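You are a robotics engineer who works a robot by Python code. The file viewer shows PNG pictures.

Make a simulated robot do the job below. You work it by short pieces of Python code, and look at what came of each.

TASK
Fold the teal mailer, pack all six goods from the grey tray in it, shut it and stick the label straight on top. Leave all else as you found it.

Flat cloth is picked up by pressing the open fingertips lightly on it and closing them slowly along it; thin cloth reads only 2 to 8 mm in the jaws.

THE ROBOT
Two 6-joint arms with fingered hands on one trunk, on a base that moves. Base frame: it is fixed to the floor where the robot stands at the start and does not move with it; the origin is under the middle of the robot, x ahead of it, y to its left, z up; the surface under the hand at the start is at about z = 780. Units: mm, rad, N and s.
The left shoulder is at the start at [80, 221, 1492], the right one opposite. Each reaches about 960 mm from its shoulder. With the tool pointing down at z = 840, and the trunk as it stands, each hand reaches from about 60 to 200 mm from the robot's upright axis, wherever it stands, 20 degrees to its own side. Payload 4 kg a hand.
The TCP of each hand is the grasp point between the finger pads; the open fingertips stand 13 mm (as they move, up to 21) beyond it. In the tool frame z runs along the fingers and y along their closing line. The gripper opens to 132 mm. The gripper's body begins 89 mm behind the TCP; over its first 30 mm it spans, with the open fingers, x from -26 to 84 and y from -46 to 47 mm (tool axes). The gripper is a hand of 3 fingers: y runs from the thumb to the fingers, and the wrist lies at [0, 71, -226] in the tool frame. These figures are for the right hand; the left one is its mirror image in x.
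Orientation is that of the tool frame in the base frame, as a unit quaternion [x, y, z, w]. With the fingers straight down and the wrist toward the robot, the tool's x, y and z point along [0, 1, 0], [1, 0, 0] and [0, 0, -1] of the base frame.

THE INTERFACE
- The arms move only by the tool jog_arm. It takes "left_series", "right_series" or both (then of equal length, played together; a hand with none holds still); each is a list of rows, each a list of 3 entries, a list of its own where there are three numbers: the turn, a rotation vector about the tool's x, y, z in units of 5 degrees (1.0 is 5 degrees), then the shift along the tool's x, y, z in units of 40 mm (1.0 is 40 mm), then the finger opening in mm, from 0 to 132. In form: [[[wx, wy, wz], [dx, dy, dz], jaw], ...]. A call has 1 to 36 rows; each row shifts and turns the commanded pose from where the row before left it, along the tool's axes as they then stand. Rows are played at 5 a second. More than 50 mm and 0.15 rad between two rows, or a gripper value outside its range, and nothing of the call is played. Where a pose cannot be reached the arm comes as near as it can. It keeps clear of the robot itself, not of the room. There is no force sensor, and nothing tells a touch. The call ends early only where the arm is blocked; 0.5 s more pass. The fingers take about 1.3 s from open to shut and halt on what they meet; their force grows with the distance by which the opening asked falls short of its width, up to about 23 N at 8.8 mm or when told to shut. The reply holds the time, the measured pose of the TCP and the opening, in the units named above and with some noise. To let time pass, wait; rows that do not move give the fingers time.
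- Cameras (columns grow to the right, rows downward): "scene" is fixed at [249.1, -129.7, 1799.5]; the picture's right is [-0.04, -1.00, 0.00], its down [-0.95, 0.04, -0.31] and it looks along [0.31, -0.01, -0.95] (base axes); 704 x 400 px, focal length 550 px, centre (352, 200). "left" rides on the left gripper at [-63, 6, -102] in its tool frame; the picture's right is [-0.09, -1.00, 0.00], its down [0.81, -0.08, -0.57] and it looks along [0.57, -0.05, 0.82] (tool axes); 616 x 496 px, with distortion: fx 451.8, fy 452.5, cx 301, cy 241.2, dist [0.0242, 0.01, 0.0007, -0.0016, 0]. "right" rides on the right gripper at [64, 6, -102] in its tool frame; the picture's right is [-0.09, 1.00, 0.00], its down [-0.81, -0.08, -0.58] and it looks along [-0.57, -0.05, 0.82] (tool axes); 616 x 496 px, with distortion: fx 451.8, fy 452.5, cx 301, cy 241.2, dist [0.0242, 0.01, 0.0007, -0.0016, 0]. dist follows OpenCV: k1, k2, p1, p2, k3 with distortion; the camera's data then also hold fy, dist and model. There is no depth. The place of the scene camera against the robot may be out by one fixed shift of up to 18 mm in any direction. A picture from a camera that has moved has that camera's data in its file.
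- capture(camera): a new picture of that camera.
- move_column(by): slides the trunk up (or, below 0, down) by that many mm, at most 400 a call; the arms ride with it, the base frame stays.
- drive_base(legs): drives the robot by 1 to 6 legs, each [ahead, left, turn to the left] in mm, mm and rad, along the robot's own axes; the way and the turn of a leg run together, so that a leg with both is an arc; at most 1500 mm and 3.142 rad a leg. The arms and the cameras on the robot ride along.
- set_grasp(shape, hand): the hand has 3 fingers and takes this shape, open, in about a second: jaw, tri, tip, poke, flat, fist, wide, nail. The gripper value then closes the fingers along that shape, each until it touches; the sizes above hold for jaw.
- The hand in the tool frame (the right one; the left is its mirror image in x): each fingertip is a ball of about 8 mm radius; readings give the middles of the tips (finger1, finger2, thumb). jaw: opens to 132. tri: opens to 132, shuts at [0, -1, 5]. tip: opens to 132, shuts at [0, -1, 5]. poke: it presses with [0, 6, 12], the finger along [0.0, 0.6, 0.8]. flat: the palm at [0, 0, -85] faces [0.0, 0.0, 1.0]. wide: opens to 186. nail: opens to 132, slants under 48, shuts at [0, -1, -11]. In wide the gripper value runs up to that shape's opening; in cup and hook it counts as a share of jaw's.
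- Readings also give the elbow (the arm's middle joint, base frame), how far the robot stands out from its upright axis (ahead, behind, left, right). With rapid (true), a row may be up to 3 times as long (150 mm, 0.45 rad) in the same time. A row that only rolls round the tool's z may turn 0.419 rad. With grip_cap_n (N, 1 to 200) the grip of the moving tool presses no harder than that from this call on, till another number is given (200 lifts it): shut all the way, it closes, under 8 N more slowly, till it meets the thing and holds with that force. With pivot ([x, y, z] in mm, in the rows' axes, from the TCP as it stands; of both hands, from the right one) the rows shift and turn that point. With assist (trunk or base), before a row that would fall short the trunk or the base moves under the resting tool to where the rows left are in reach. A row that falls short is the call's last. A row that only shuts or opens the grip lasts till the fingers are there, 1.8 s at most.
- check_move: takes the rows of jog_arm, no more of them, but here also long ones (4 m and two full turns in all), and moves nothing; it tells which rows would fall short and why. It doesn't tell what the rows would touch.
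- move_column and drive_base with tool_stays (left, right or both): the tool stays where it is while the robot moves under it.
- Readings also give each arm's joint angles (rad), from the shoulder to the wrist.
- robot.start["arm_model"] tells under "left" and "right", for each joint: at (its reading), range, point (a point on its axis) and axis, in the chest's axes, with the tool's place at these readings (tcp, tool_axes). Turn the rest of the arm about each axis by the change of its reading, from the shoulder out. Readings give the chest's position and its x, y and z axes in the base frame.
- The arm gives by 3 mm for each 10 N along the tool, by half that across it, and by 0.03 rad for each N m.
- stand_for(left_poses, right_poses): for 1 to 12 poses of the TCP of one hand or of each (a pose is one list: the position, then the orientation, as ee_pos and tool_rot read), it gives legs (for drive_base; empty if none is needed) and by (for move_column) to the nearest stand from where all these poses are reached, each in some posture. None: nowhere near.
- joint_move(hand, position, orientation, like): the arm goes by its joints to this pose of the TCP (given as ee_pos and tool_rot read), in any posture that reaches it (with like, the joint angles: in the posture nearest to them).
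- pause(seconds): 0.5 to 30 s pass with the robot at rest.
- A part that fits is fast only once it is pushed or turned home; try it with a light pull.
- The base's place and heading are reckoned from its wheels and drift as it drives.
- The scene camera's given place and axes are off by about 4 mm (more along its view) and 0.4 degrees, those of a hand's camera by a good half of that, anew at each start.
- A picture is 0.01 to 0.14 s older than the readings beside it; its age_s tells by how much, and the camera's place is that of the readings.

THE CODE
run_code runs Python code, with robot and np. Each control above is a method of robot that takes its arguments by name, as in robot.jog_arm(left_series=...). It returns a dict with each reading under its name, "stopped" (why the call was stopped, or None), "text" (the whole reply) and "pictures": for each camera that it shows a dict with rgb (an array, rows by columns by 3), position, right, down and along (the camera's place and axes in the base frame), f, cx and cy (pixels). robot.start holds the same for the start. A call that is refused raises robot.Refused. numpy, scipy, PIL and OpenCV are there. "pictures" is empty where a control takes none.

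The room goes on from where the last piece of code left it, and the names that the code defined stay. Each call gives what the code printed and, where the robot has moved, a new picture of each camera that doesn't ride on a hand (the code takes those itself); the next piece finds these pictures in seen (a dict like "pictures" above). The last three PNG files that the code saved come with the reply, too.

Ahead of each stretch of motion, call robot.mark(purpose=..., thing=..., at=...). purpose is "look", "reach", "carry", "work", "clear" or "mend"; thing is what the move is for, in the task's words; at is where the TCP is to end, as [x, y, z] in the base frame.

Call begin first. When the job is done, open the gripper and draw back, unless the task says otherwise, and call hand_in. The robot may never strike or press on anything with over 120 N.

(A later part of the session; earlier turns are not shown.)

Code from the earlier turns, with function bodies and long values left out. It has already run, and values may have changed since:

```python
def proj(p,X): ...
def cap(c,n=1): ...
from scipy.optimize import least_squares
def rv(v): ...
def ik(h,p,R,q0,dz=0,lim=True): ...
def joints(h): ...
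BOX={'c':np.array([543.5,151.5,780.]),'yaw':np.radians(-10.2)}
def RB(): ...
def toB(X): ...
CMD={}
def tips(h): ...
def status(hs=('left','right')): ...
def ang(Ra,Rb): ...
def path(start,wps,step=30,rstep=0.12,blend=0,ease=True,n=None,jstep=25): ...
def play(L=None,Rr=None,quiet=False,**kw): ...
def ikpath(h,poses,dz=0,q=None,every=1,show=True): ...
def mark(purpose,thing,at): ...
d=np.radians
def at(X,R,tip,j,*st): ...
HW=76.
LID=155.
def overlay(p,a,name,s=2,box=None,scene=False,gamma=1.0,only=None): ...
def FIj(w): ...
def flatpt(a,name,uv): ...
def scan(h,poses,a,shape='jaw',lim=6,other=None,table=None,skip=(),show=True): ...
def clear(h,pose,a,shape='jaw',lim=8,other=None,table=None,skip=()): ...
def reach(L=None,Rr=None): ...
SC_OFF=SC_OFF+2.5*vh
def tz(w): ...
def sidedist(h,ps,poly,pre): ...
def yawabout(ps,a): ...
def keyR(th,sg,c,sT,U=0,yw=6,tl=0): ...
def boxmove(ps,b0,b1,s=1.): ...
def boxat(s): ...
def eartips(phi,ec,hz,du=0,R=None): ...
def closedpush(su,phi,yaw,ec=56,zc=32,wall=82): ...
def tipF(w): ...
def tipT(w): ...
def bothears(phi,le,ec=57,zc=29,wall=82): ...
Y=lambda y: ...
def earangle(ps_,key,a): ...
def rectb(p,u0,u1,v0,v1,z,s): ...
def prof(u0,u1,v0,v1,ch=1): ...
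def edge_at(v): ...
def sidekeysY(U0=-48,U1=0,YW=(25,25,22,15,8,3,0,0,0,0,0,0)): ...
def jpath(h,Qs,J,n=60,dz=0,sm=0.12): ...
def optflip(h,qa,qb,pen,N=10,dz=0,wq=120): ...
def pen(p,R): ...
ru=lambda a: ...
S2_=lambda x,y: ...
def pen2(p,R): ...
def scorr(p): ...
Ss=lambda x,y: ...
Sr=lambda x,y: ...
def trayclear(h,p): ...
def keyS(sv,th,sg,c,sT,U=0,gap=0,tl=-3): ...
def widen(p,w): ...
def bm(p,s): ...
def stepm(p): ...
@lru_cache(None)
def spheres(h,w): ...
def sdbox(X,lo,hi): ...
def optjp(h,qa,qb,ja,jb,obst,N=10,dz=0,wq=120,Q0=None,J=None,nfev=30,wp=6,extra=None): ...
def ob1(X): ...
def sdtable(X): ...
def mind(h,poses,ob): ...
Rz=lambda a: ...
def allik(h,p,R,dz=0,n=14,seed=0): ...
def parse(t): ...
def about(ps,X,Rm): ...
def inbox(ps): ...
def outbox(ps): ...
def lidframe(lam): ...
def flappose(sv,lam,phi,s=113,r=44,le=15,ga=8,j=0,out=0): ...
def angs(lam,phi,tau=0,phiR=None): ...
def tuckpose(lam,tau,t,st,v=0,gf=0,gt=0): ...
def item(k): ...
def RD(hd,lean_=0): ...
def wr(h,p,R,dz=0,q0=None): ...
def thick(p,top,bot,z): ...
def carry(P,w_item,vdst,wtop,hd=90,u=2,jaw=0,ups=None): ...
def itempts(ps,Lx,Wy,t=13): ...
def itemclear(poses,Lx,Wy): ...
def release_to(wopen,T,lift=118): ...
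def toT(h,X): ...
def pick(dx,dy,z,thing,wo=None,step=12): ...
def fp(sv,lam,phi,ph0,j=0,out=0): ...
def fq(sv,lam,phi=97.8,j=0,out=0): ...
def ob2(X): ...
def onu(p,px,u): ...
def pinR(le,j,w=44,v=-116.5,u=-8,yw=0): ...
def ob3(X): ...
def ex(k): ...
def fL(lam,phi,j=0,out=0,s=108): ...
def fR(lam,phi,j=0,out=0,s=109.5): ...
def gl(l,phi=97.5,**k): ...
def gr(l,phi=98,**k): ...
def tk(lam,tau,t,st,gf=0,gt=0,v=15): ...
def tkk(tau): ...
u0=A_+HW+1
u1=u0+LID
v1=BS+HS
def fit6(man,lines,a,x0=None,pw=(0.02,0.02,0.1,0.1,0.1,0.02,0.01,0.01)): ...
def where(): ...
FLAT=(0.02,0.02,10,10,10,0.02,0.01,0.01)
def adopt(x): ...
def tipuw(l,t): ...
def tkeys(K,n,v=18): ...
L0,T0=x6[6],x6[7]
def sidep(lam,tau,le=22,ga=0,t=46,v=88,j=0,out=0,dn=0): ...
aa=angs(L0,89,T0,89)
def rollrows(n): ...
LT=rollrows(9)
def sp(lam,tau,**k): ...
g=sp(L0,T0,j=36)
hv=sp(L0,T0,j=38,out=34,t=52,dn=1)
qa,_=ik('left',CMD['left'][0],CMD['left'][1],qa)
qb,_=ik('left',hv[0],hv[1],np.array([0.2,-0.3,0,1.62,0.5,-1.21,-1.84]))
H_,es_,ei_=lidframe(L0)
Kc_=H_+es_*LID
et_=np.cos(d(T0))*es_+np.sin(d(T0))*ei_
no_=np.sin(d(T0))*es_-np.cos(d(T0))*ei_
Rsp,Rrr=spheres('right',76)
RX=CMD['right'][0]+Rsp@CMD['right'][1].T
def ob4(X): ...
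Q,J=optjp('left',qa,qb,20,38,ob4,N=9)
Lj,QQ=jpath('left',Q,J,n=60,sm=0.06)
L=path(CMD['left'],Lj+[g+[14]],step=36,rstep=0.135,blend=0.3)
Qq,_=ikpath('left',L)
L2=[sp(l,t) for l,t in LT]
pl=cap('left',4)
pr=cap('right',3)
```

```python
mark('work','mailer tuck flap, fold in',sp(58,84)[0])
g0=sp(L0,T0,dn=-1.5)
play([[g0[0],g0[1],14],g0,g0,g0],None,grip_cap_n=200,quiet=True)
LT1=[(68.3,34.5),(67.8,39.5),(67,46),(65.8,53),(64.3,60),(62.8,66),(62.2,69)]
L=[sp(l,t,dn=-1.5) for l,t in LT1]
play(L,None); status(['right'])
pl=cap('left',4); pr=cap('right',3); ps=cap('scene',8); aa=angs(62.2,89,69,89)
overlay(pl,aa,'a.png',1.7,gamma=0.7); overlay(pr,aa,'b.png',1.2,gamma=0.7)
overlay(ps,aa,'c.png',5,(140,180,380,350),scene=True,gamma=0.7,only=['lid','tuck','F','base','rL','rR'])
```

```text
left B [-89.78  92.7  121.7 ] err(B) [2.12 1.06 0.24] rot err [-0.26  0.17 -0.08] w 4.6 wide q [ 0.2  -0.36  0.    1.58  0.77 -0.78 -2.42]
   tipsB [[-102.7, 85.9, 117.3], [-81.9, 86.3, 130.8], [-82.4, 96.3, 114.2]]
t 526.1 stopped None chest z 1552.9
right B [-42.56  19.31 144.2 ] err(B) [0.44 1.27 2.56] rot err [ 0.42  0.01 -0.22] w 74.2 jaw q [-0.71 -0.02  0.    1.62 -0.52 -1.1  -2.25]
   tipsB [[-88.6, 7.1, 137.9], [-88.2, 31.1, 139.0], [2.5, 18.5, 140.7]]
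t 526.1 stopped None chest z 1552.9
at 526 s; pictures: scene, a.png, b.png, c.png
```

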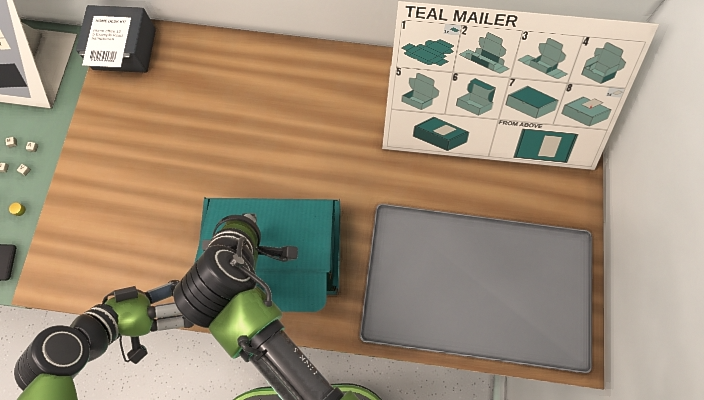

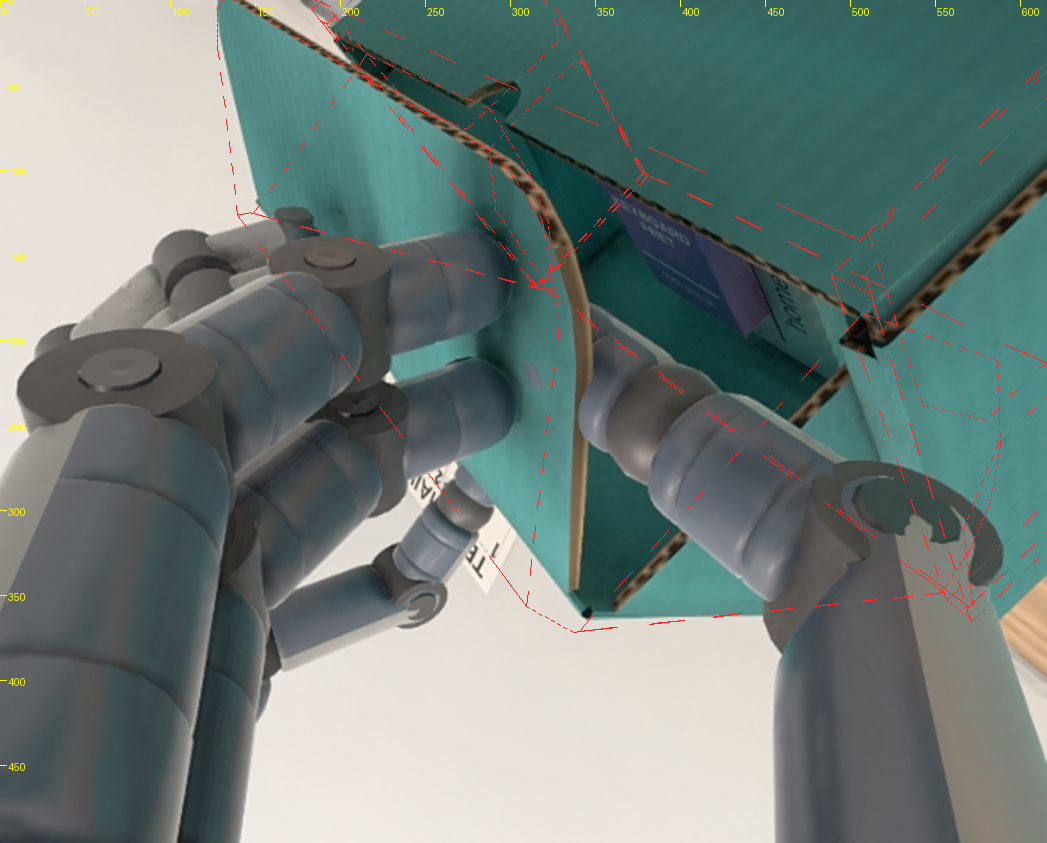

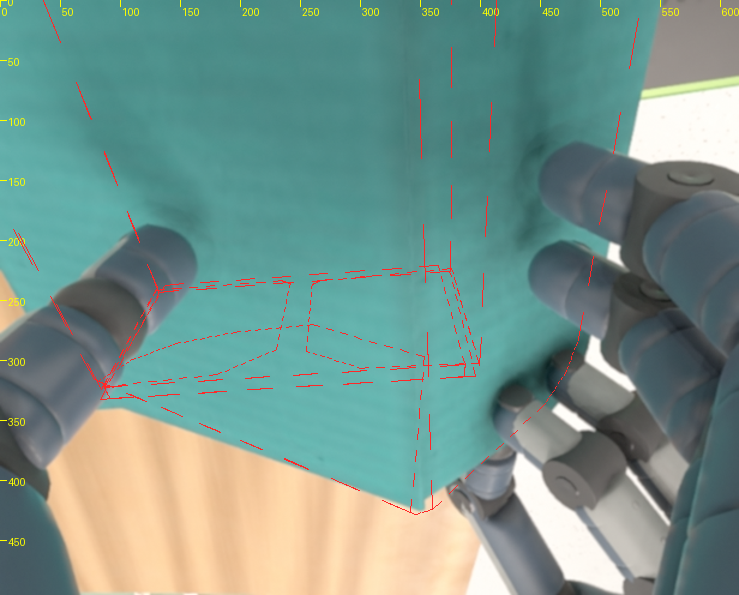

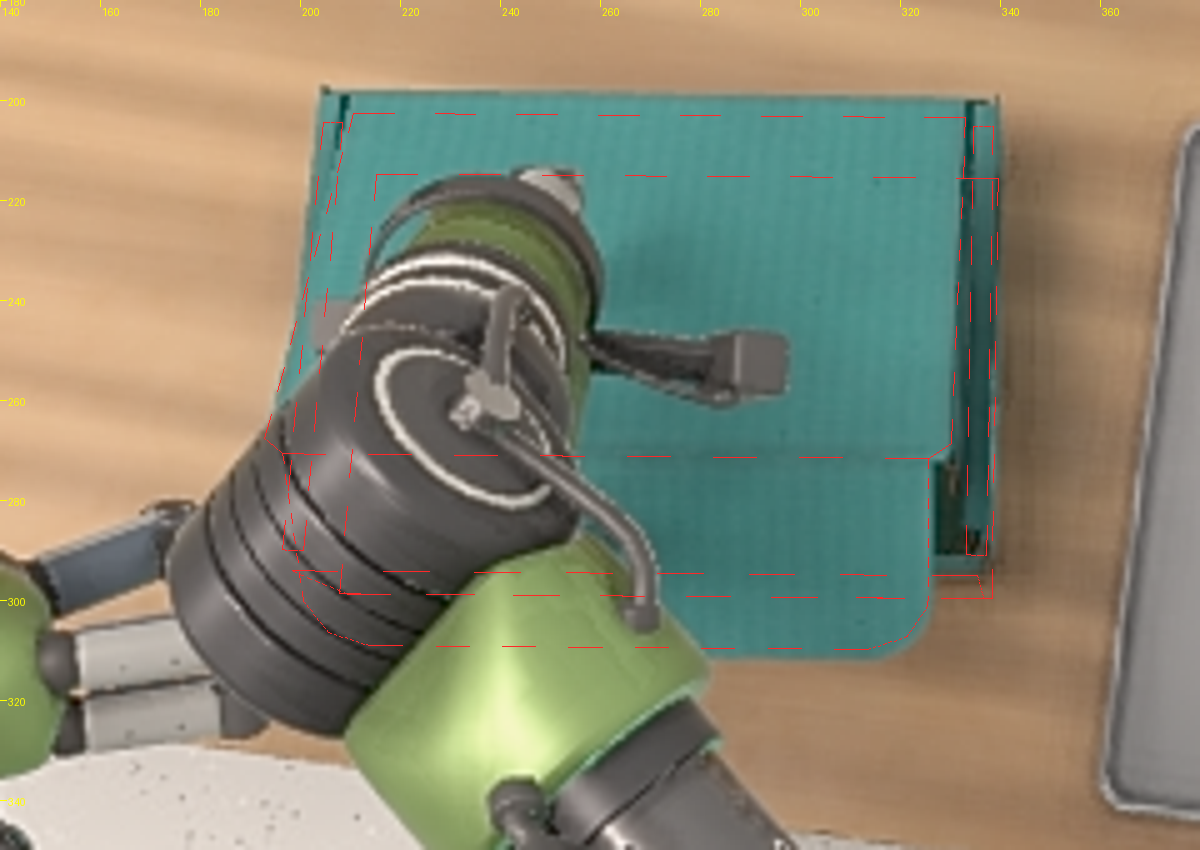

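```python
man=[(ps,1,'lid',(u1,-110),(330,272)),(ps,1,'lid',(u0,-110),(333,200.2)),(ps,1,'sR',(81,-v1),(339.3,199.3)),(ps,1,'sL',(81,v1),(204.8,197.7)),(ps,1,'sR',(-81,-v1),(339,292.5)),
     (pl,0,'sL',(-81,v1),(517,201)),(pl,0,'lid',(u1,110),(345,360)),(pl,0,'tuck',(u1,103),(337,347)),(pl,0,'tuck',(u1,-103),(153,119)),(pr,0,'lid',(u1,110),(351,424))]
lines=[(pr,0,'lid',(u0,110),(u1,110),np.array([120,343.])),(ps,1,'tuck',(385,-82),(385,82),np.array([285,311.3])),(ps,1,'tuck',(385,-82),(385,82),np.array([310,311.6])),(pl,0,'tuck',(u1,103),(368,102),np.array([342,220.])),(pl,0,'tuck',(385,-82),(385,82),np.array([250,66.])),(pl,0,'lid',(u0,110),(u1,110),np.array([440,362.]))]
x6=fit6(man,lines,angs(65,89,57,89),pw=FLAT); adopt(x6)
L1,T1=x6[6],x6[7]; aa=angs(L1,89,T1,89)
overlay(pl,aa,'a.png',1.7,gamma=0.7)
H_,es_,ei_=lidframe(L1); print(where())
def tuckco(P,lam,tau):
    H,es,ei=lidframe(lam); Kc=H+es*LID; et=np.cos(d(tau))*es+np.sin(d(tau))*ei; no=np.sin(d(tau))*es-np.cos(d(tau))*ei; X=toB(P)-Kc; return np.round([X@et,X[1],X@no],1)
print([tuckco(t,L1,T1) for t in tips('left')],[tuckco(t,L1,T1) for t in tips('right')])
c=CMD['left']; print(tuckco(c[0]+c[1]@[0,-0.5,4.5],L1,T1))
```

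```text
[ 6.8  0.5  0.   0.  -0.  -0.6 65.2 59.2] [-0.3 -0.7  0.4  0.3 -0.3  0.7  0.7  0.1 -2.4 -2.1  0.3 -2.1  0.4  0.3 -0.2 -0.1 -0.2  0.2 -0.4 -0.6  0.7 -0.1  0.1  0.4  0.4 -0.4]
base corners w [0.0, -0.0, -0.0, 0.0] (FL FR BR BL)
BOX [484.3   0.3 780. ] -3.4
('tau', np.float64(51.41586567070992), 't', np.float64(34.6685751267632), 'st', np.float64(100.98978936916923), 'gt', np.float64(8.490816643753188), 'v', np.float64(16.550591318575815))
[array([56.1, 84.4,  6.7]), array([31.3, 84.9,  6.2]), array([41.2, 94.9, -7.2])] [array([32.2,  5.6, 15.3]), array([31.4, 29.6, 16.2]), array([-44.5,  18. , -33.7])]
[44.7 86.6  1.4]
at 526 s; pictures: a.png
```

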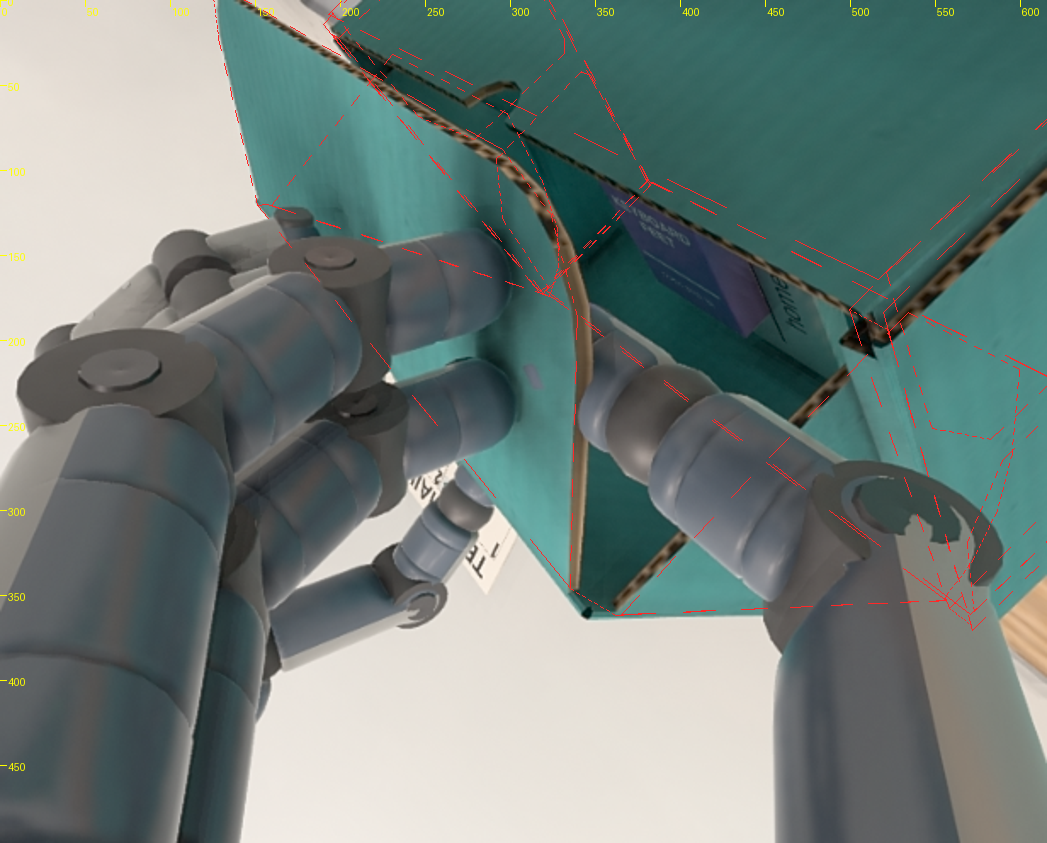

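```python
for px in ((330,90),(420,140),(480,176),(230,39)):
    print(px,[np.round(onu(pl,px,u),1) for u in (-79,-82)])
def sq(lam,tau,lag=7,t=44.7,v=86.6,dn=1.4,j=0,out=0):
    a=sidep(lam,tau,le=30,ga=-2,t=t,v=v,dn=dn,out=out); b=sidep(lam,tau+lag,le=30,ga=-2)
    return at(a[0]+a[1]@np.array([0,-0.5,4.5]),b[1],np.array([0,-0.5,4.5]),j)
print(np.linalg.norm(sq(L1,T1)[0]-CMD['left'][0]),np.degrees(ang(sq(L1,T1)[1],CMD['left'][1])))
q=joints('left')
for l,t in ((62,71),(59,80),(57,87),(56,90),(54,90)):
    p_=sq(l,t); q,e=ik('left',p_[0],p_[1],q); print(l,t,np.round(q,2),tipuw(l,t),clear('left',p_,angs(l,89,t,89),lim=14,skip=('tuck',))[:2])
```

```text
(330, 90) [array([-79. ,  34.5,  80.7]), array([-82. ,  38.7,  82. ])]
(420, 140) [array([-79. ,  85. ,  81.5]), array([-82. ,  87.8,  82.8])]
(480, 176) [array([-79. , 109.1,  82.6]), array([-82. , 111.2,  83.8])]
(230, 39) [array([-79. , -60. ,  81.5]), array([-82. , -52.9,  82.8])]
0.06435556786983677 0.5970760509849599
62 71 [ 0.21 -0.36  0.    1.52  1.   -0.66 -2.7 ] [-109.   102.2] []
59 80 [ 0.22 -0.35  0.    1.48  1.2  -0.62 -2.92] [-99.6 104. ] [(11.5, 'thm', 'dL'), (12.5, 'thd', 'dL')]
57 87 [ 0.2  -0.35  0.    1.48  1.28 -0.58 -3.  ] [-91.8 104.7] [(6.5, 'thm', 'dL'), (7.5, 'thd', 'dL')]
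56 90 [ 0.19 -0.35  0.    1.49  1.28 -0.57 -3.  ] [-88.3 105.5] [(4.3, 'thm', 'dL'), (5.3, 'thd', 'dL')]
54 90 [ 0.2  -0.35  0.    1.49  1.29 -0.59 -3.  ] [-87.2 111.4] [(4.3, 'thm', 'dL'), (5.3, 'thd', 'dL')]
at 526 s; pictures: none, as the robot has not moved
```

```python
n=9; t=np.arange(1,n+1)/n; t=np.where(t<0.2,t*t/0.32,np.where(t>0.8,1-(1-t)**2/0.32,(t-0.1)/0.8))
lam=L1+(53.5-L1)*t; tau=T1+(85-T1)*t
L=[sq(a,b) for a,b in zip(lam,tau)]
Rr=[tk(a,b,32+(57-32)*s,101+(76-101)*s,6.5-3.5*s,8.5-5.5*s,v=16.5) for a,b,s in zip(lam,tau,t)]
print([round(p[2]) for p in Rr],[round(float(np.linalg.norm(a[0]-b[0])),1) for a,b in zip([CMD['right']]+Rr,Rr)],[round(float(np.degrees(ang(a[1],b[1]))),1) for a,b in zip([CMD['right']]+Rr,Rr)])
AA=[angs(a,89,b,89) for a,b in zip(lam,tau)]
scan('right',Rr,AA,lim=8,other=('left',L)); scan('left',L,AA,lim=14,skip=('tuck',))
if reach(L,Rr):
    play(L,Rr)
    pl=cap('left',4); pr=cap('right',3); ps=cap('scene',8); aa=AA[-1]
    overlay(pl,aa,'a.png',1.7,gamma=0.7); overlay(pr,aa,'b.png',1.5,gamma=0.7)
    overlay(ps,aa,'c.png',5,(140,180,380,350),scene=True,gamma=0.7,only=['lid','tuck','F','base','rL','rR'])
```

```text
[77, 80, 85, 89, 93, 96, 99, 101, 101] [1.7, 1.7, 2.2, 2.3, 2.5, 2.6, 2.8, 2.4, 0.9] [1.3, 0.1, 0.1, 0.1, 0.1, 0.1, 0.1, 0.1, 0.0]
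right near: [(3.0, 8, 'f1d', 'tuck'), (3.0, 8, 'f2d', 'tuck'), (3.4, 8, 'thd', 'lid')]
left near: [(7.9, 8, 'thm', 'dL'), (8.9, 8, 'thd', 'dL')]
left B [-76.96  91.17 140.8 ] err(B) [-0.05  0.92  1.03] rot err [-0.14  0.1   0.24] w 4.6 wide q [ 0.21 -0.36  0.    1.54  1.12 -0.63 -2.82]
   tipsB [[-88.6, 83.1, 133.6], [-71.5, 85.2, 151.7], [-68.0, 94.8, 135.4]]
right B [-32.54  17.04 142.8 ] err(B) [-0.16  0.54  2.64] rot err [ 0.29  0.01 -0.05] w 100.6 jaw q [-0.67  0.02  0.    1.57 -0.48 -1.1  -2.3 ]
   tipsB [[-90.7, 5.4, 138.6], [-91.1, 29.5, 139.3], [26.0, 16.8, 137.7]]
t 528.4 stopped None chest z 1552.9
at 528 s; pictures: scene, a.png, b.png, c.png
```

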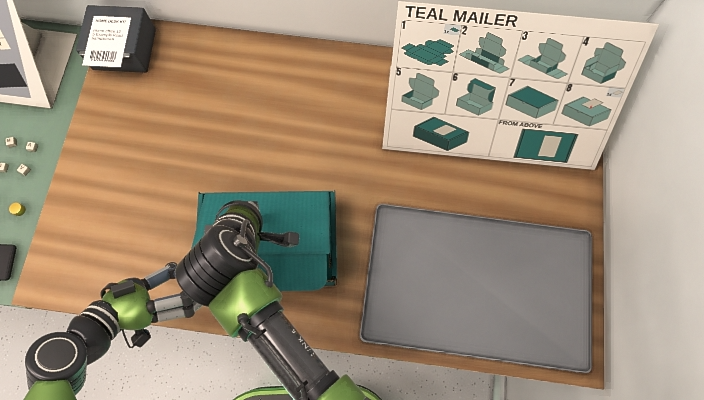

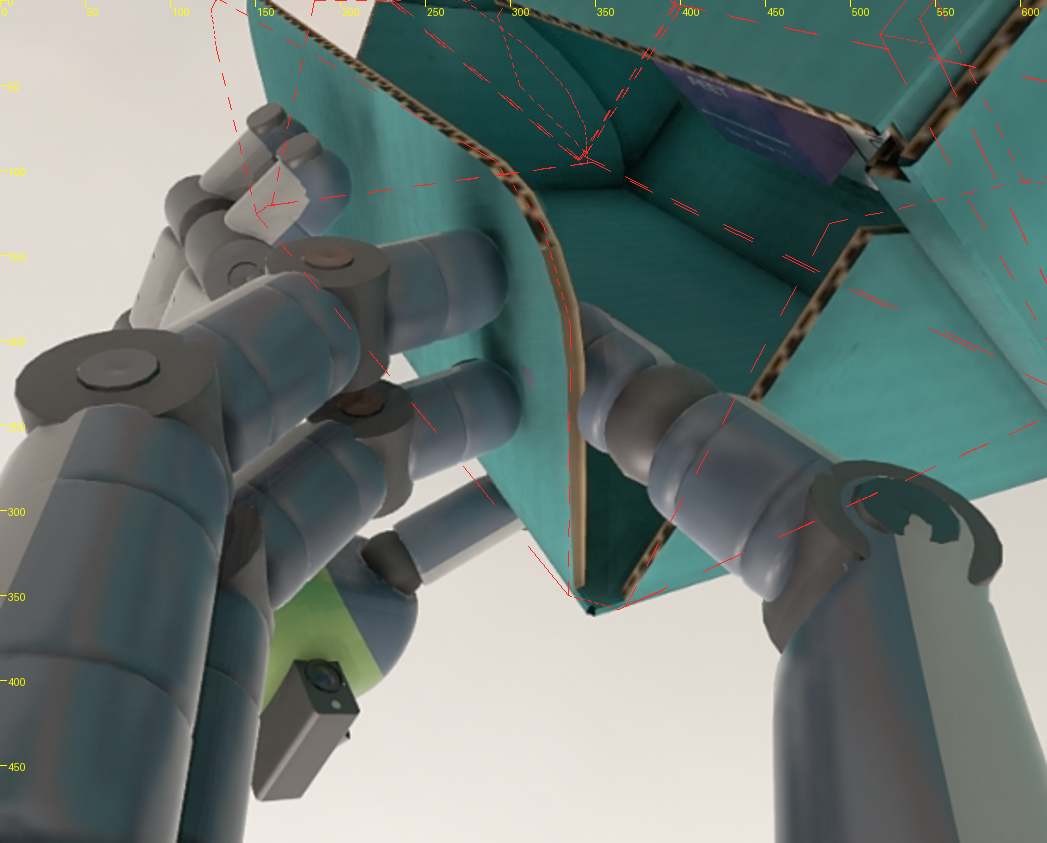

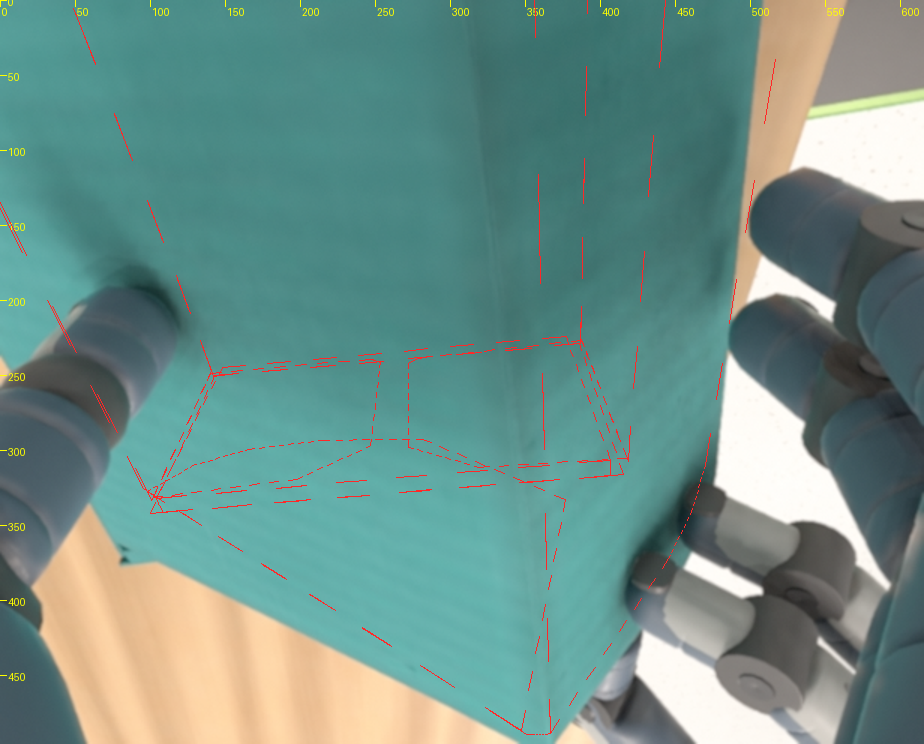

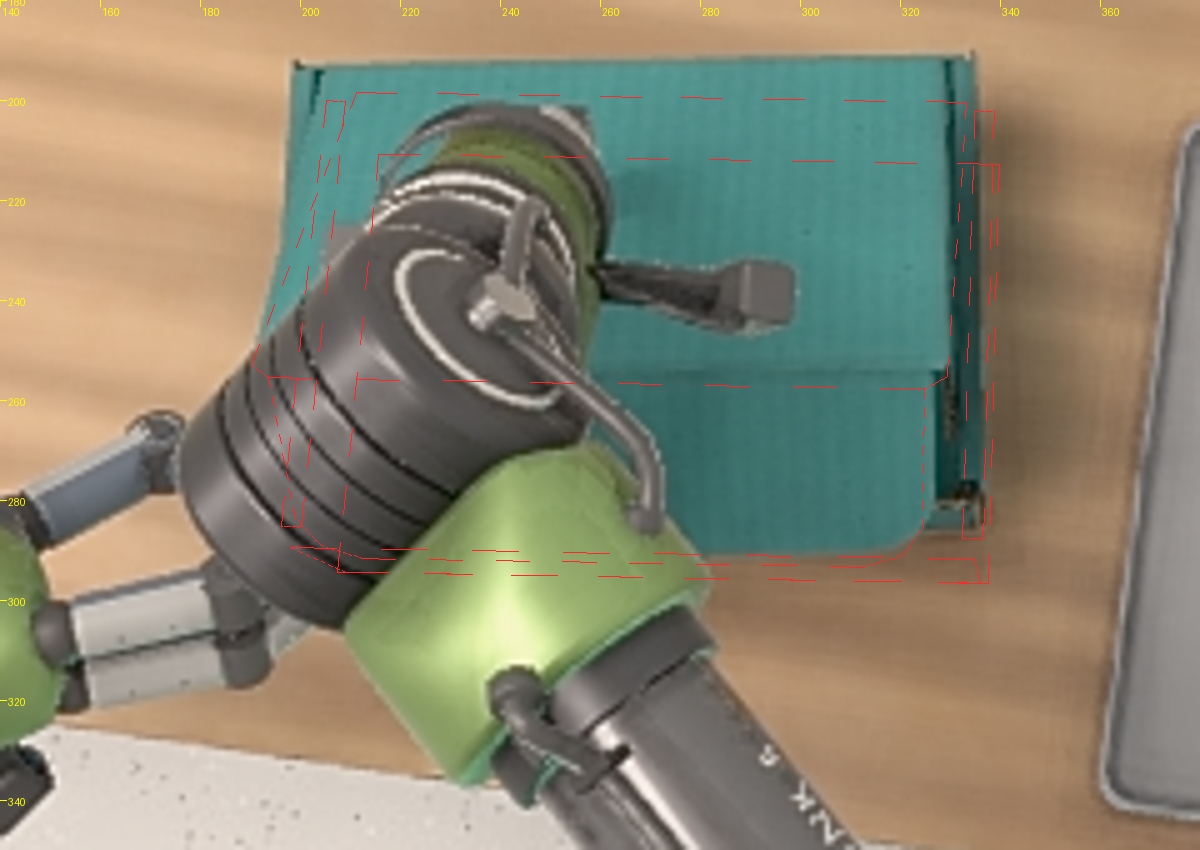

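```python
HW0=HW
def fit7(man,lines,a,flat=False,dz=2.0):
    def mk(x):
        aa=dict(a,lid=x[5],tuck=x[6]); R0=rv(np.radians([x[2],x[3],x[4]])); z=-min((R0@[su*80.5,sv*120,0])[2] for su in(-1,1) for sv in(-1,1))
        return aa,RB()@R0,BOX['c']+RB()@np.r_[x[:2],z+dz]
    def f(x):
        aa,R,c=mk(x); o=[]
        for p,sc,n,uv,px in man: o.append((proj(p,R@flatpt(aa,n,uv)+c+(SC_OFF if sc else 0))-px)*(1 if sc else 0.12))
        for p,sc,n,uva,uvb,px in lines:
            A=R@flatpt(aa,n,uva)+c+(SC_OFF if sc else 0); Bq=R@flatpt(aa,n,uvb)+c+(SC_OFF if sc else 0)
            q=proj(p,np.linspace(A,Bq,60)); i=min(58,np.argmin(np.linalg.norm(q-px,axis=1))); t=q[i+1]-q[i]; t/=np.linalg.norm(t)
            o.append([((px-q[i])@[-t[1],t[0]])*(1 if sc else 0.12)])
        w=10 if flat else 0.25
        return np.concatenate(o+[np.array([0.01,0.01,w,w,0.01,0.01,0.01])*(x-xx)])
    xx=np.r_[np.zeros(5),a['lid'],a['tuck']]; s=least_squares(f,xx+[0,0,.01,.01,0,0,0],loss='soft_l1',f_scale=0.7); print('du dv roll pitch yaw lam tau',np.round(s.x,1),'cost',round(s.cost,1),np.round(s.fun[:-7],1))
    return s.x,mk(s.x)
man=[(ps,1,'lid',(u1,-110),(329.5,254)),(ps,1,'lid',(u0,-110),(329,191.7)),(ps,1,'sR',(81,-v1),(334.3,190.9)),(ps,1,'sL',(81,v1),(199.2,192.7)),(ps,1,'F',(-156.5,-117),(333,280.5)),
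     (pl,0,'sL',(-81,v1),(536,97)),(pl,0,'lid',(u1,110),(348,358)),(pl,0,'tuck',(u1,103),(341,346)),(pl,0,'lid',(u0,-110),(366,110)),(pr,0,'sL',(81,v1),(82,372))]
lines=[(pr,0,'lid',(u0,110),(u1,110),np.array([115,380.])),(pr,0,'lid',(u0,110),(u1,110),np.array([330,485.])),(ps,1,'tuck',(385,-82),(385,82),np.array([285,291.3])),(ps,1,'tuck',(385,-82),(385,82),np.array([310,290.3])),(pl,0,'tuck',(u1,103),(368,102),np.array([340,220.])),(pl,0,'tuck',(385,-82),(385,82),np.array([250,64.])),(pl,0,'lid',(u0,110),(u1,110),np.array([600,285.])),(pr,0,'tuck',(385,-82),(385,82),np.array([506,30.]))]
x7,_=fit7(man,lines,angs(55,89,82,89),flat=True)
x8,st8=fit7(man,lines,angs(55,89,82,89))
```

```text
du dv roll pitch yaw lam tau [12.1  6.5  0.8 -0.   2.3 57.7 76.6] cost 14.1 [-1.2 -1.4 -0.2 -0.3  0.  -0.2  1.2  0.2  0.8  1.3  0.8 -4.1  1.7  0.3  1.  -0.2 -0.1  0.2  0.7 -1.1  1.8  1.2 -0.2  0.3 -0.1 -0.1 -0.7 -0.1]
du dv roll pitch yaw lam tau [12.5  9.   2.2  0.   2.  58.9 77.2] cost 3.3 [-0.5 -0.1 -0.4 -0.4 -0.1 -0.2  0.3 -1.4  0.2  1.3 -1.  -0.4  0.6  0.8 -0.   0.3 -0.1  0.2 -0.   0.1  0.6  0.6 -0.1  0.6  0.4 -0.   0.1 -0.7]
at 528 s; pictures: none, as the robot has not moved
```

```python
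aa8,R8,c8=st8
# crease and tuck as they stand, at the right hand's v
def wpt(n,uv): return R8@flatpt(aa8,n,uv)+c8
print('crease L',toB(wpt('lid',(u1,100))),'crease mid',toB(wpt('lid',(u1,16))),'tip mid',toB(wpt('tuck',(385,16))))
adopt([10.5,6.0,0,0,0,2.1]); BOX['c'][2]=781.5
print([tuckco(t,56,79) for t in tips('left')],[tuckco(t,56,79) for t in tips('right')])
H_,es_,ei_=lidframe(56); print(where())
g=tk(56,79,58,80,0.5,8,v=22)
Rr=path(CMD['right'],[g],step=5); print(len(Rr),g[2],np.linalg.norm(g[0]-CMD['right'][0]),np.degrees(ang(g[1],CMD['right'][1])))
scan('right',Rr,angs(56,89,79,89),lim=8,other=('left',[CMD['left']]))
play(None,Rr); status(['left'])
pl=cap('left',4); pr=cap('right',3); ps=cap('scene',8); aa=angs(56,89,79,89)
overlay(pl,aa,'a.png',1.7,gamma=0.7); overlay(pr,aa,'b.png',1.5,gamma=0.7)
overlay(ps,aa,'c.png',5,(140,170,380,340),scene=True,gamma=0.7,only=['lid','tuck','F','base','rL','rR'])
```

```text
crease L [-43.13 100.82 168.94] crease mid [-40.13  16.94 165.65] tip mid [-90.39  17.2  113.4 ]
BOX [495.1   5.7 780. ] -1.3
[array([57.5, 80.6, 10.7]), array([32.6, 82.1, 11.4]), array([41.4, 91.6, -2.9])] [array([57.4,  3.1, 17.8]), array([56.6, 27.2, 17.9]), array([-24.7,  10.2, -65.6])]
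('tau', np.float64(72.60588753585388), 't', np.float64(60.55703536931123), 'st', np.float64(83.18955029887398), 'gt', np.float64(-0.18428898841373176), 'v', np.float64(14.215190836248798))
4 103.39265079278672 11.556101840845388 4.815841285811878
right near: [(0.5, 3, 'f1d', 'tuck'), (0.5, 3, 'f2d', 'tuck'), (1.3, 0, 'thd', 'lid')]
right B [-36.44  22.95 141.9 ] err(B) [0.21 0.95 2.31] rot err [ 0.28  0.05 -0.04] w 102.4 jaw q [-0.7   0.02  0.    1.57 -0.56 -1.04 -2.26]
   tipsB [[-95.0, 10.7, 133.2], [-95.2, 35.2, 133.3], [24.2, 23.1, 141.0]]
t 529.6 stopped None chest z 1552.9
left B [-83.98  88.52 139.2 ] err(B) [0.28 1.13 0.93] rot err [-0.14  0.1   0.24] w 4.6 wide q [ 0.21 -0.36  0.    1.54  1.13 -0.63 -2.82]
   tipsB [[-95.9, 80.8, 132.0], [-78.8, 82.3, 150.1], [-74.9, 91.8, 133.8]]
t 529.6 stopped None chest z 1552.9
at 530 s; pictures: scene, a.png, b.png, c.png
```

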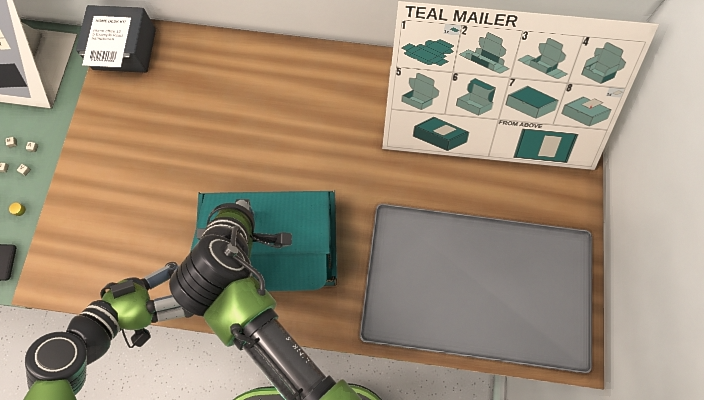

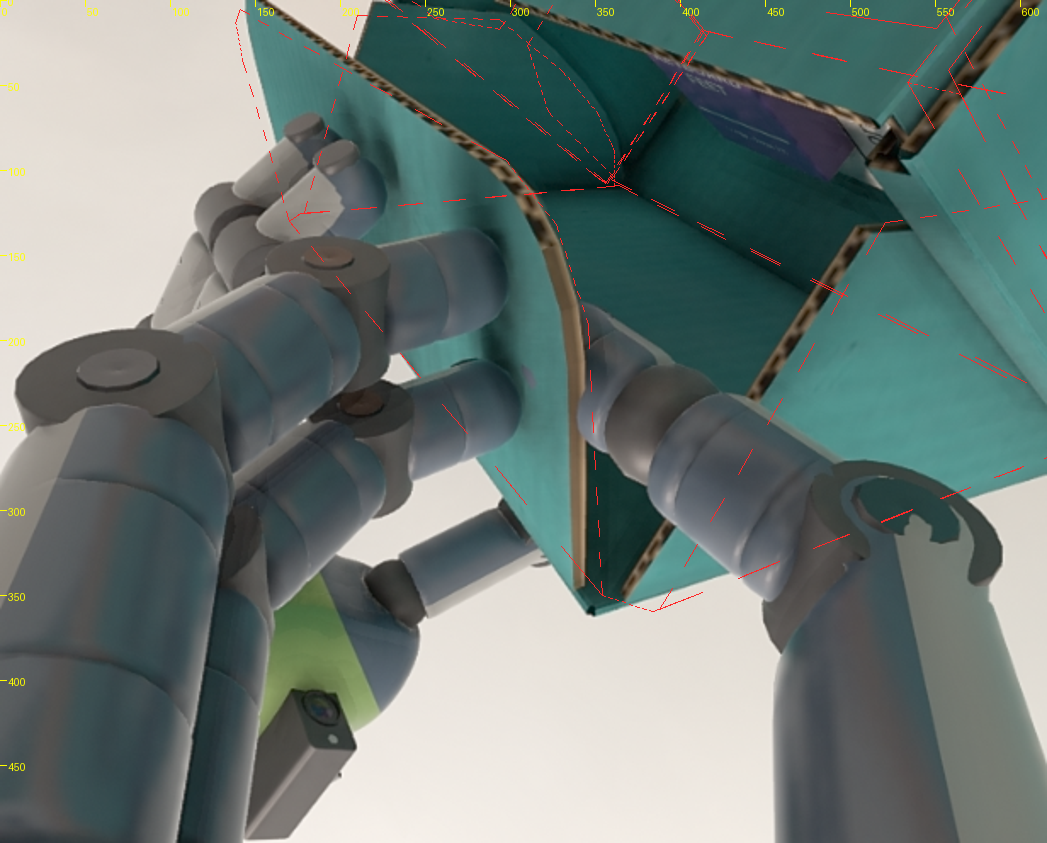

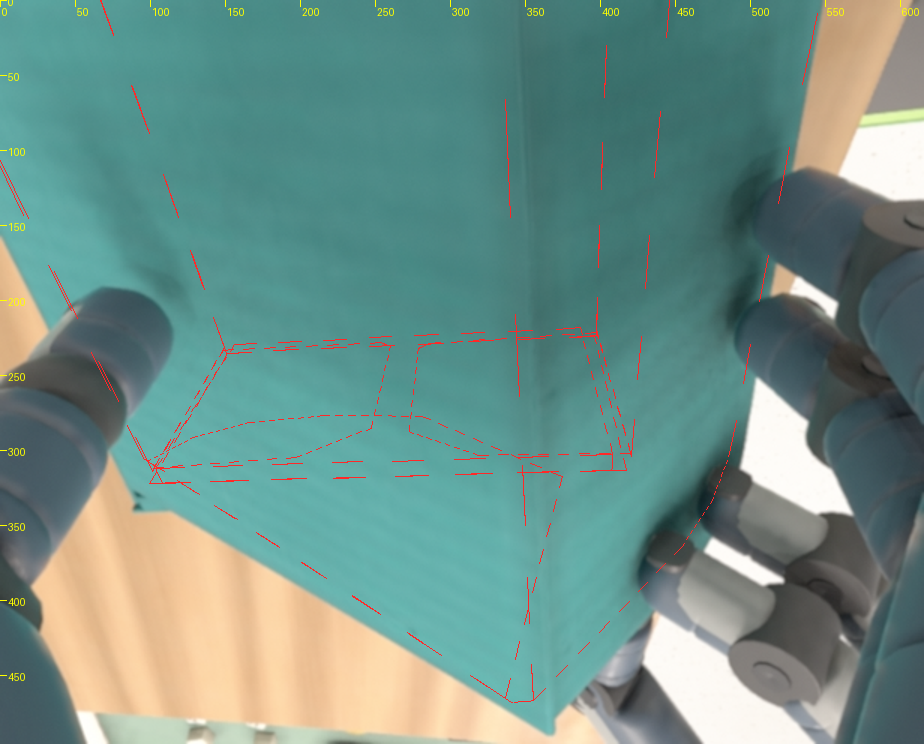

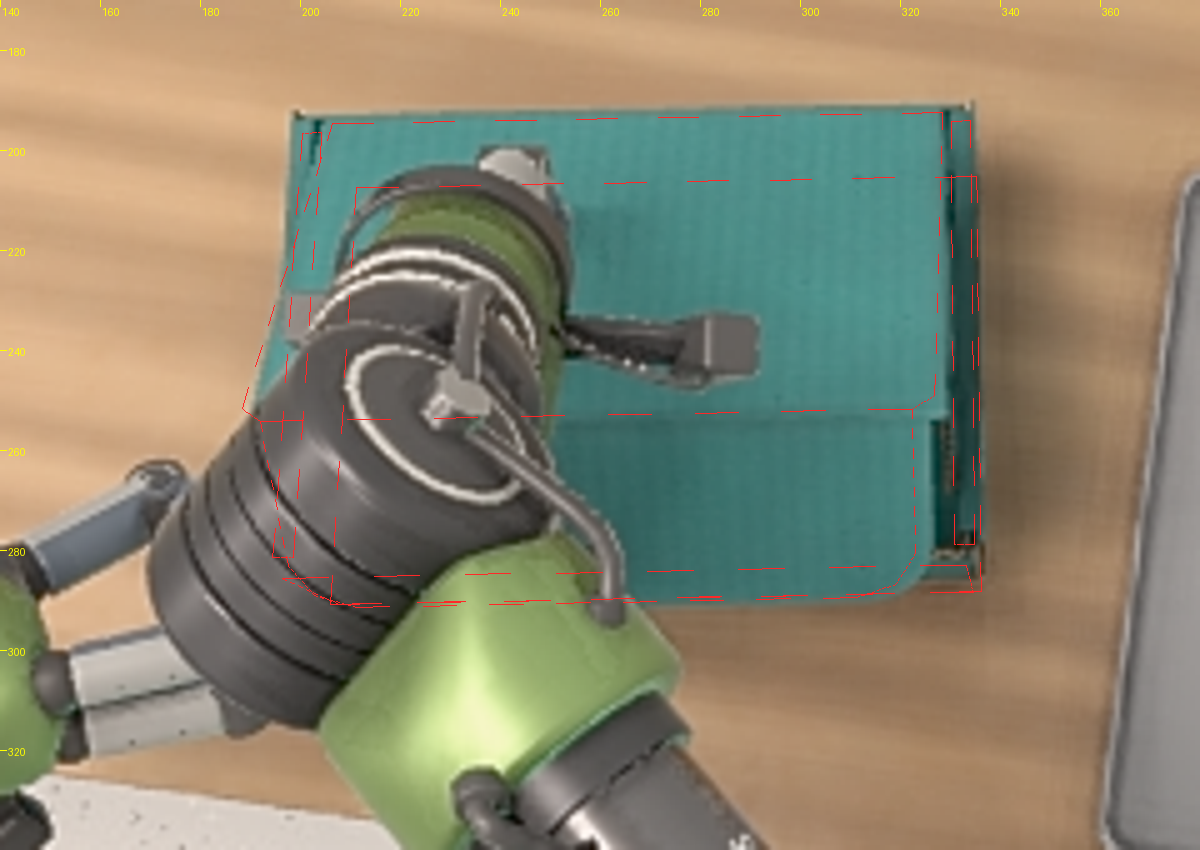

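```python
adopt([2.0,2.5,0,0,0,-0.1]); BOX['c'][2]=782
c=CMD['left']; dn=RB()@np.array([0,5.0,-8.0]); c1=[c[0]+dn,c[1],0]
H_,es_,ei_=lidframe(59); noW=RB()@(np.sin(d(77))*es_-np.cos(d(77))*ei_); vL=RB()[:,1]
print([tuckco(t+dn,59,77) for t in tips('left')])
gR1=tk(59,77.5,57,78,-3,0,v=22)
La=path(c,[c1],n=4); Ra=path(CMD['right'],[gR1],n=4)
o1=[c1[0]+noW*5.5,c[1],18]; o2=[c1[0]+noW*9+vL*48+[0,0,4],c[1],20]
Lb=[[c1[0]+noW*2,c[1],10],o1]+path(o1,[o2],step=18)
scan('left',Lb[1:],angs(59,89,77,89),lim=12,other=('right',[gR1])); print(reach(La+Lb,Ra+[gR1]*len(Lb)))
mark('work','mailer tuck flap, hand it over to the right hand',gR1[0]); play(La,Ra,quiet=True)
mark('clear','mailer tuck flap, left end',o2[0]); play(Lb,None); status(['right'])
pl=cap('left',4); pr=cap('right',3); ps=cap('scene',8); aa=angs(59,89,77,89)
overlay(pl,aa,'a.png',1.7,gamma=0.7); overlay(pr,aa,'b.png',1.5,gamma=0.7)
overlay(ps,aa,'c.png',5,(140,170,380,340),scene=True,gamma=0.7,only=['lid','tuck','F','base','rL','rR'])
```

```text
BOX [497.2   8.1 780. ] -1.4
[array([56.8, 83.2,  8.7]), array([31.9, 84.7,  8.9]), array([40.9, 94.2, -5.2])]
left near: [(-3.4, 1, 'thd', 'tuck'), (3.3, 0, 'thm', 'tuck'), (11.2, 0, 'f2d', 'tuck'), (11.4, 0, 'thm', 'dL'), (24.5, 0, 'f1d', 'Of2m'), (27.0, 0, 'f1d', 'Of2p'), (27.0, 0, 'f2d', 'Of2m'), (28.0, 0, 'f1d', 'Of2d')]
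True
left B [-91.69 139.36 141.1 ] err(B) [1.19 1.62 1.08] rot err [ 0.23 -0.13  0.28] w 19.5 wide q [ 0.45 -0.33  0.    1.53  1.13 -0.83 -2.95]
   tipsB [[-109.7, 127.0, 137.8], [-96.2, 125.5, 157.4], [-76.5, 144.9, 130.0]]
t 533.2 stopped None chest z 1553.7
right B [-39.89  21.05 130.9 ] err(B) [-0.44 -0.95  1.65] rot err [0.11 0.12 0.06] w 97.7 jaw q [-0.71  0.02  0.    1.53 -0.56 -1.03 -2.25]
   tipsB [[-96.7, 9.5, 123.0], [-96.4, 32.9, 123.4], [19.8, 21.0, 129.8]]
t 533.2 stopped None chest z 1553.7
at 533 s; pictures: scene, a.png, b.png, c.png
```

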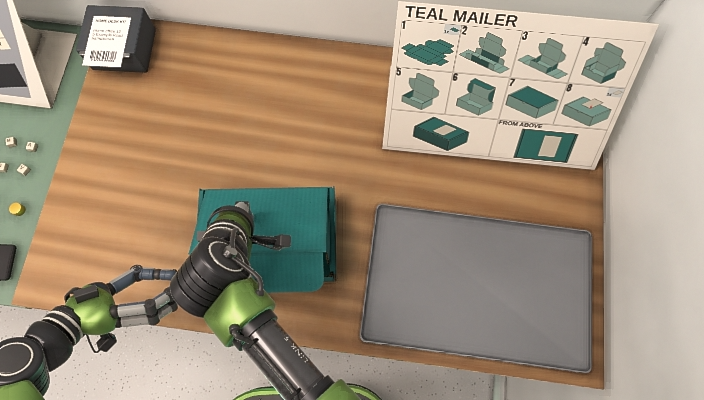

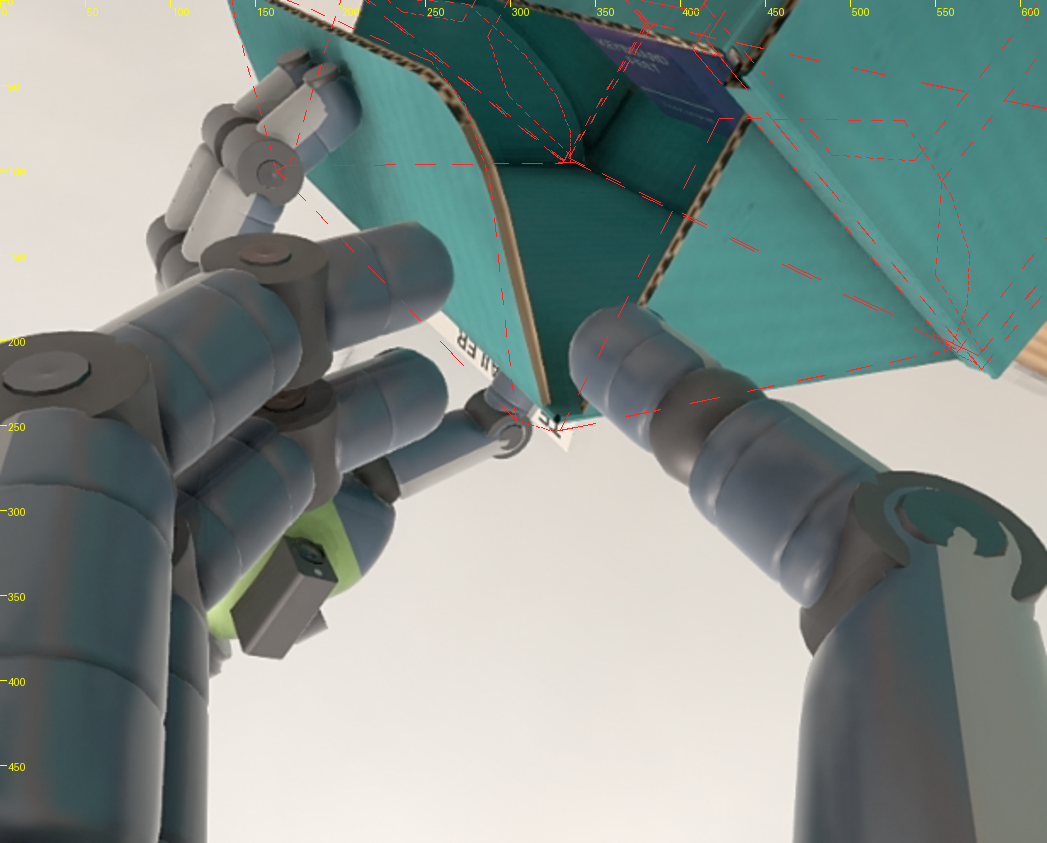

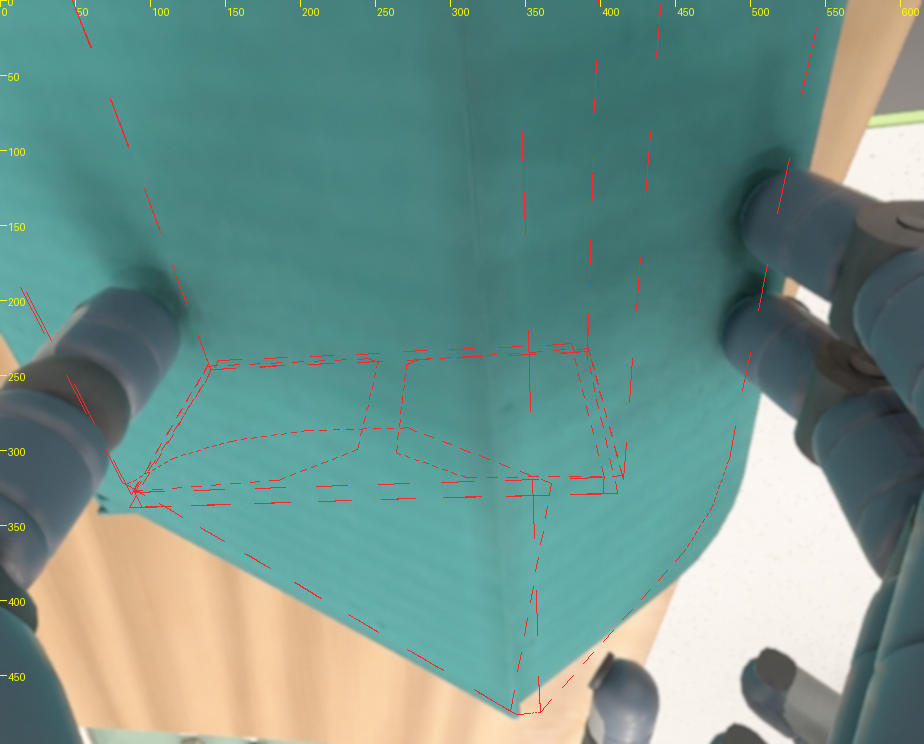

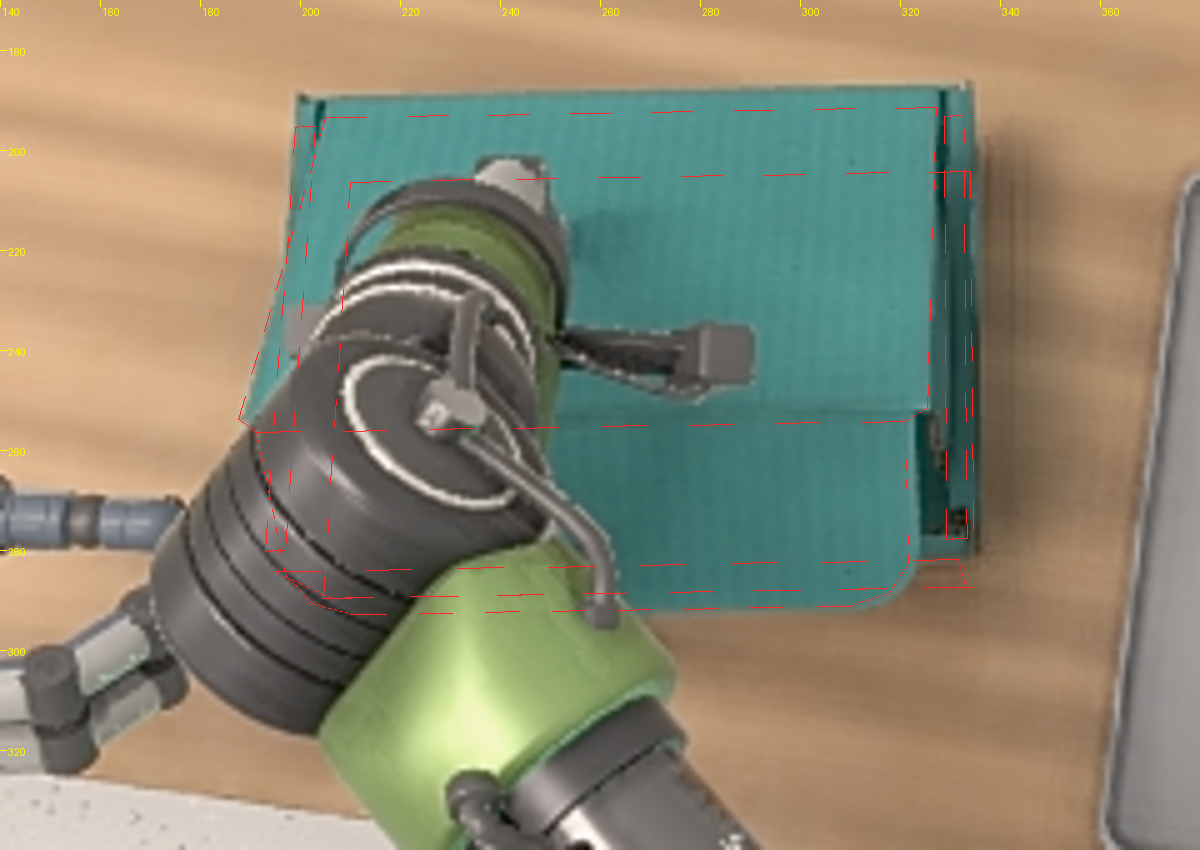

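```python
BOX['c'][2]=780
man=[(ps,1,'lid',(u1,-110),(325.8,251.8)),(ps,1,'lid',(u0,-110),(328,187.8)),(ps,1,'sR',(81,-v1),(334,186.9)),(ps,1,'sL',(81,v1),(200.2,189.2)),(ps,1,'sR',(-81,-v1),(335,279)),
     (pl,0,'sL',(-81,v1),(438,50)),(pl,0,'lid',(u1,110),(328,246)),(pl,0,'tuck',(u1,103),(322,236)),(pl,0,'lid',(u0,-110),(340,96)),(pl,0,'sL',(81,v1),(585,220)),(pr,0,'sL',(81,v1),(67,341)),(pr,0,'lid',(u1,110),(343,476)),(pr,0,'tuck',(u1,103),(345,468))]
lines=[(pr,0,'lid',(u0,110),(u1,110),np.array([110,351.])),(ps,1,'tuck',(385,-82),(385,82),np.array([280,292.2])),(ps,1,'tuck',(385,-82),(385,82),np.array([310,290.8])),(pl,0,'tuck',(u1,103),(368,102),np.array([305,160.])),(pl,0,'tuck',(385,-82),(385,82),np.array([210,22.])),(pr,0,'tuck',(385,-82),(385,82),np.array([556,30.]))]
x8,st8=fit7(man,lines,angs(60,89,70,89)); x7,_=fit7(man,lines,angs(60,89,70,89),flat=True)
adopt([x7[0],x7[1],0,0,0,x7[4]]); BOX['c'][2]=782; L2_,T2_=x7[5],x7[6]
H_,es_,ei_=lidframe(L2_); print(where(),[tuckco(t,L2_,T2_) for t in tips('right')])
```

```text
du dv roll pitch yaw lam tau [ 7.3 -1.4 -0.3 -0.1 -0.4 60.7 68.8] cost 5.4 [-0.2  0.3  0.1  0.  -0.4  0.2  0.3 -0.4 -1.4 -2.5 -1.2 -1.2 -0.   0.7 -0.4  0.8  0.1  0.5 -0.7  0.1  0.3 -0.5  0.  -0.3 -0.3 -0.7  0.7 -0.2  0.9  0.5 -0.3 -0.7]
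du dv roll pitch yaw lam tau [ 7.4 -0.8 -0.  -0.  -0.3 60.7 68.5] cost 5.5 [ 0.   0.2 -0.   0.2 -0.5  0.4  0.2 -0.5 -1.4 -2.5 -1.1 -1.1 -0.   0.7 -0.4  0.8  0.2  0.4 -0.7  0.1  0.3 -0.5 -0.1 -0.3 -0.4 -0.7  0.7 -0.1  0.9  0.6 -0.2 -0.8]
BOX [504.6   7.1 780. ] -1.7
('tau', np.float64(72.31090132646773), 't', np.float64(58.456194423637086), 'st', np.float64(84.55216417895456), 'gt', np.float64(-0.9984821072004539), 'v', np.float64(22.19257239803188)) [array([58.2,  9.7,  6.9]), array([57.8, 33.1,  7.2]), array([-36.3,  21.9, -61.4])]
at 533 s; pictures: none, as the robot has not moved
```

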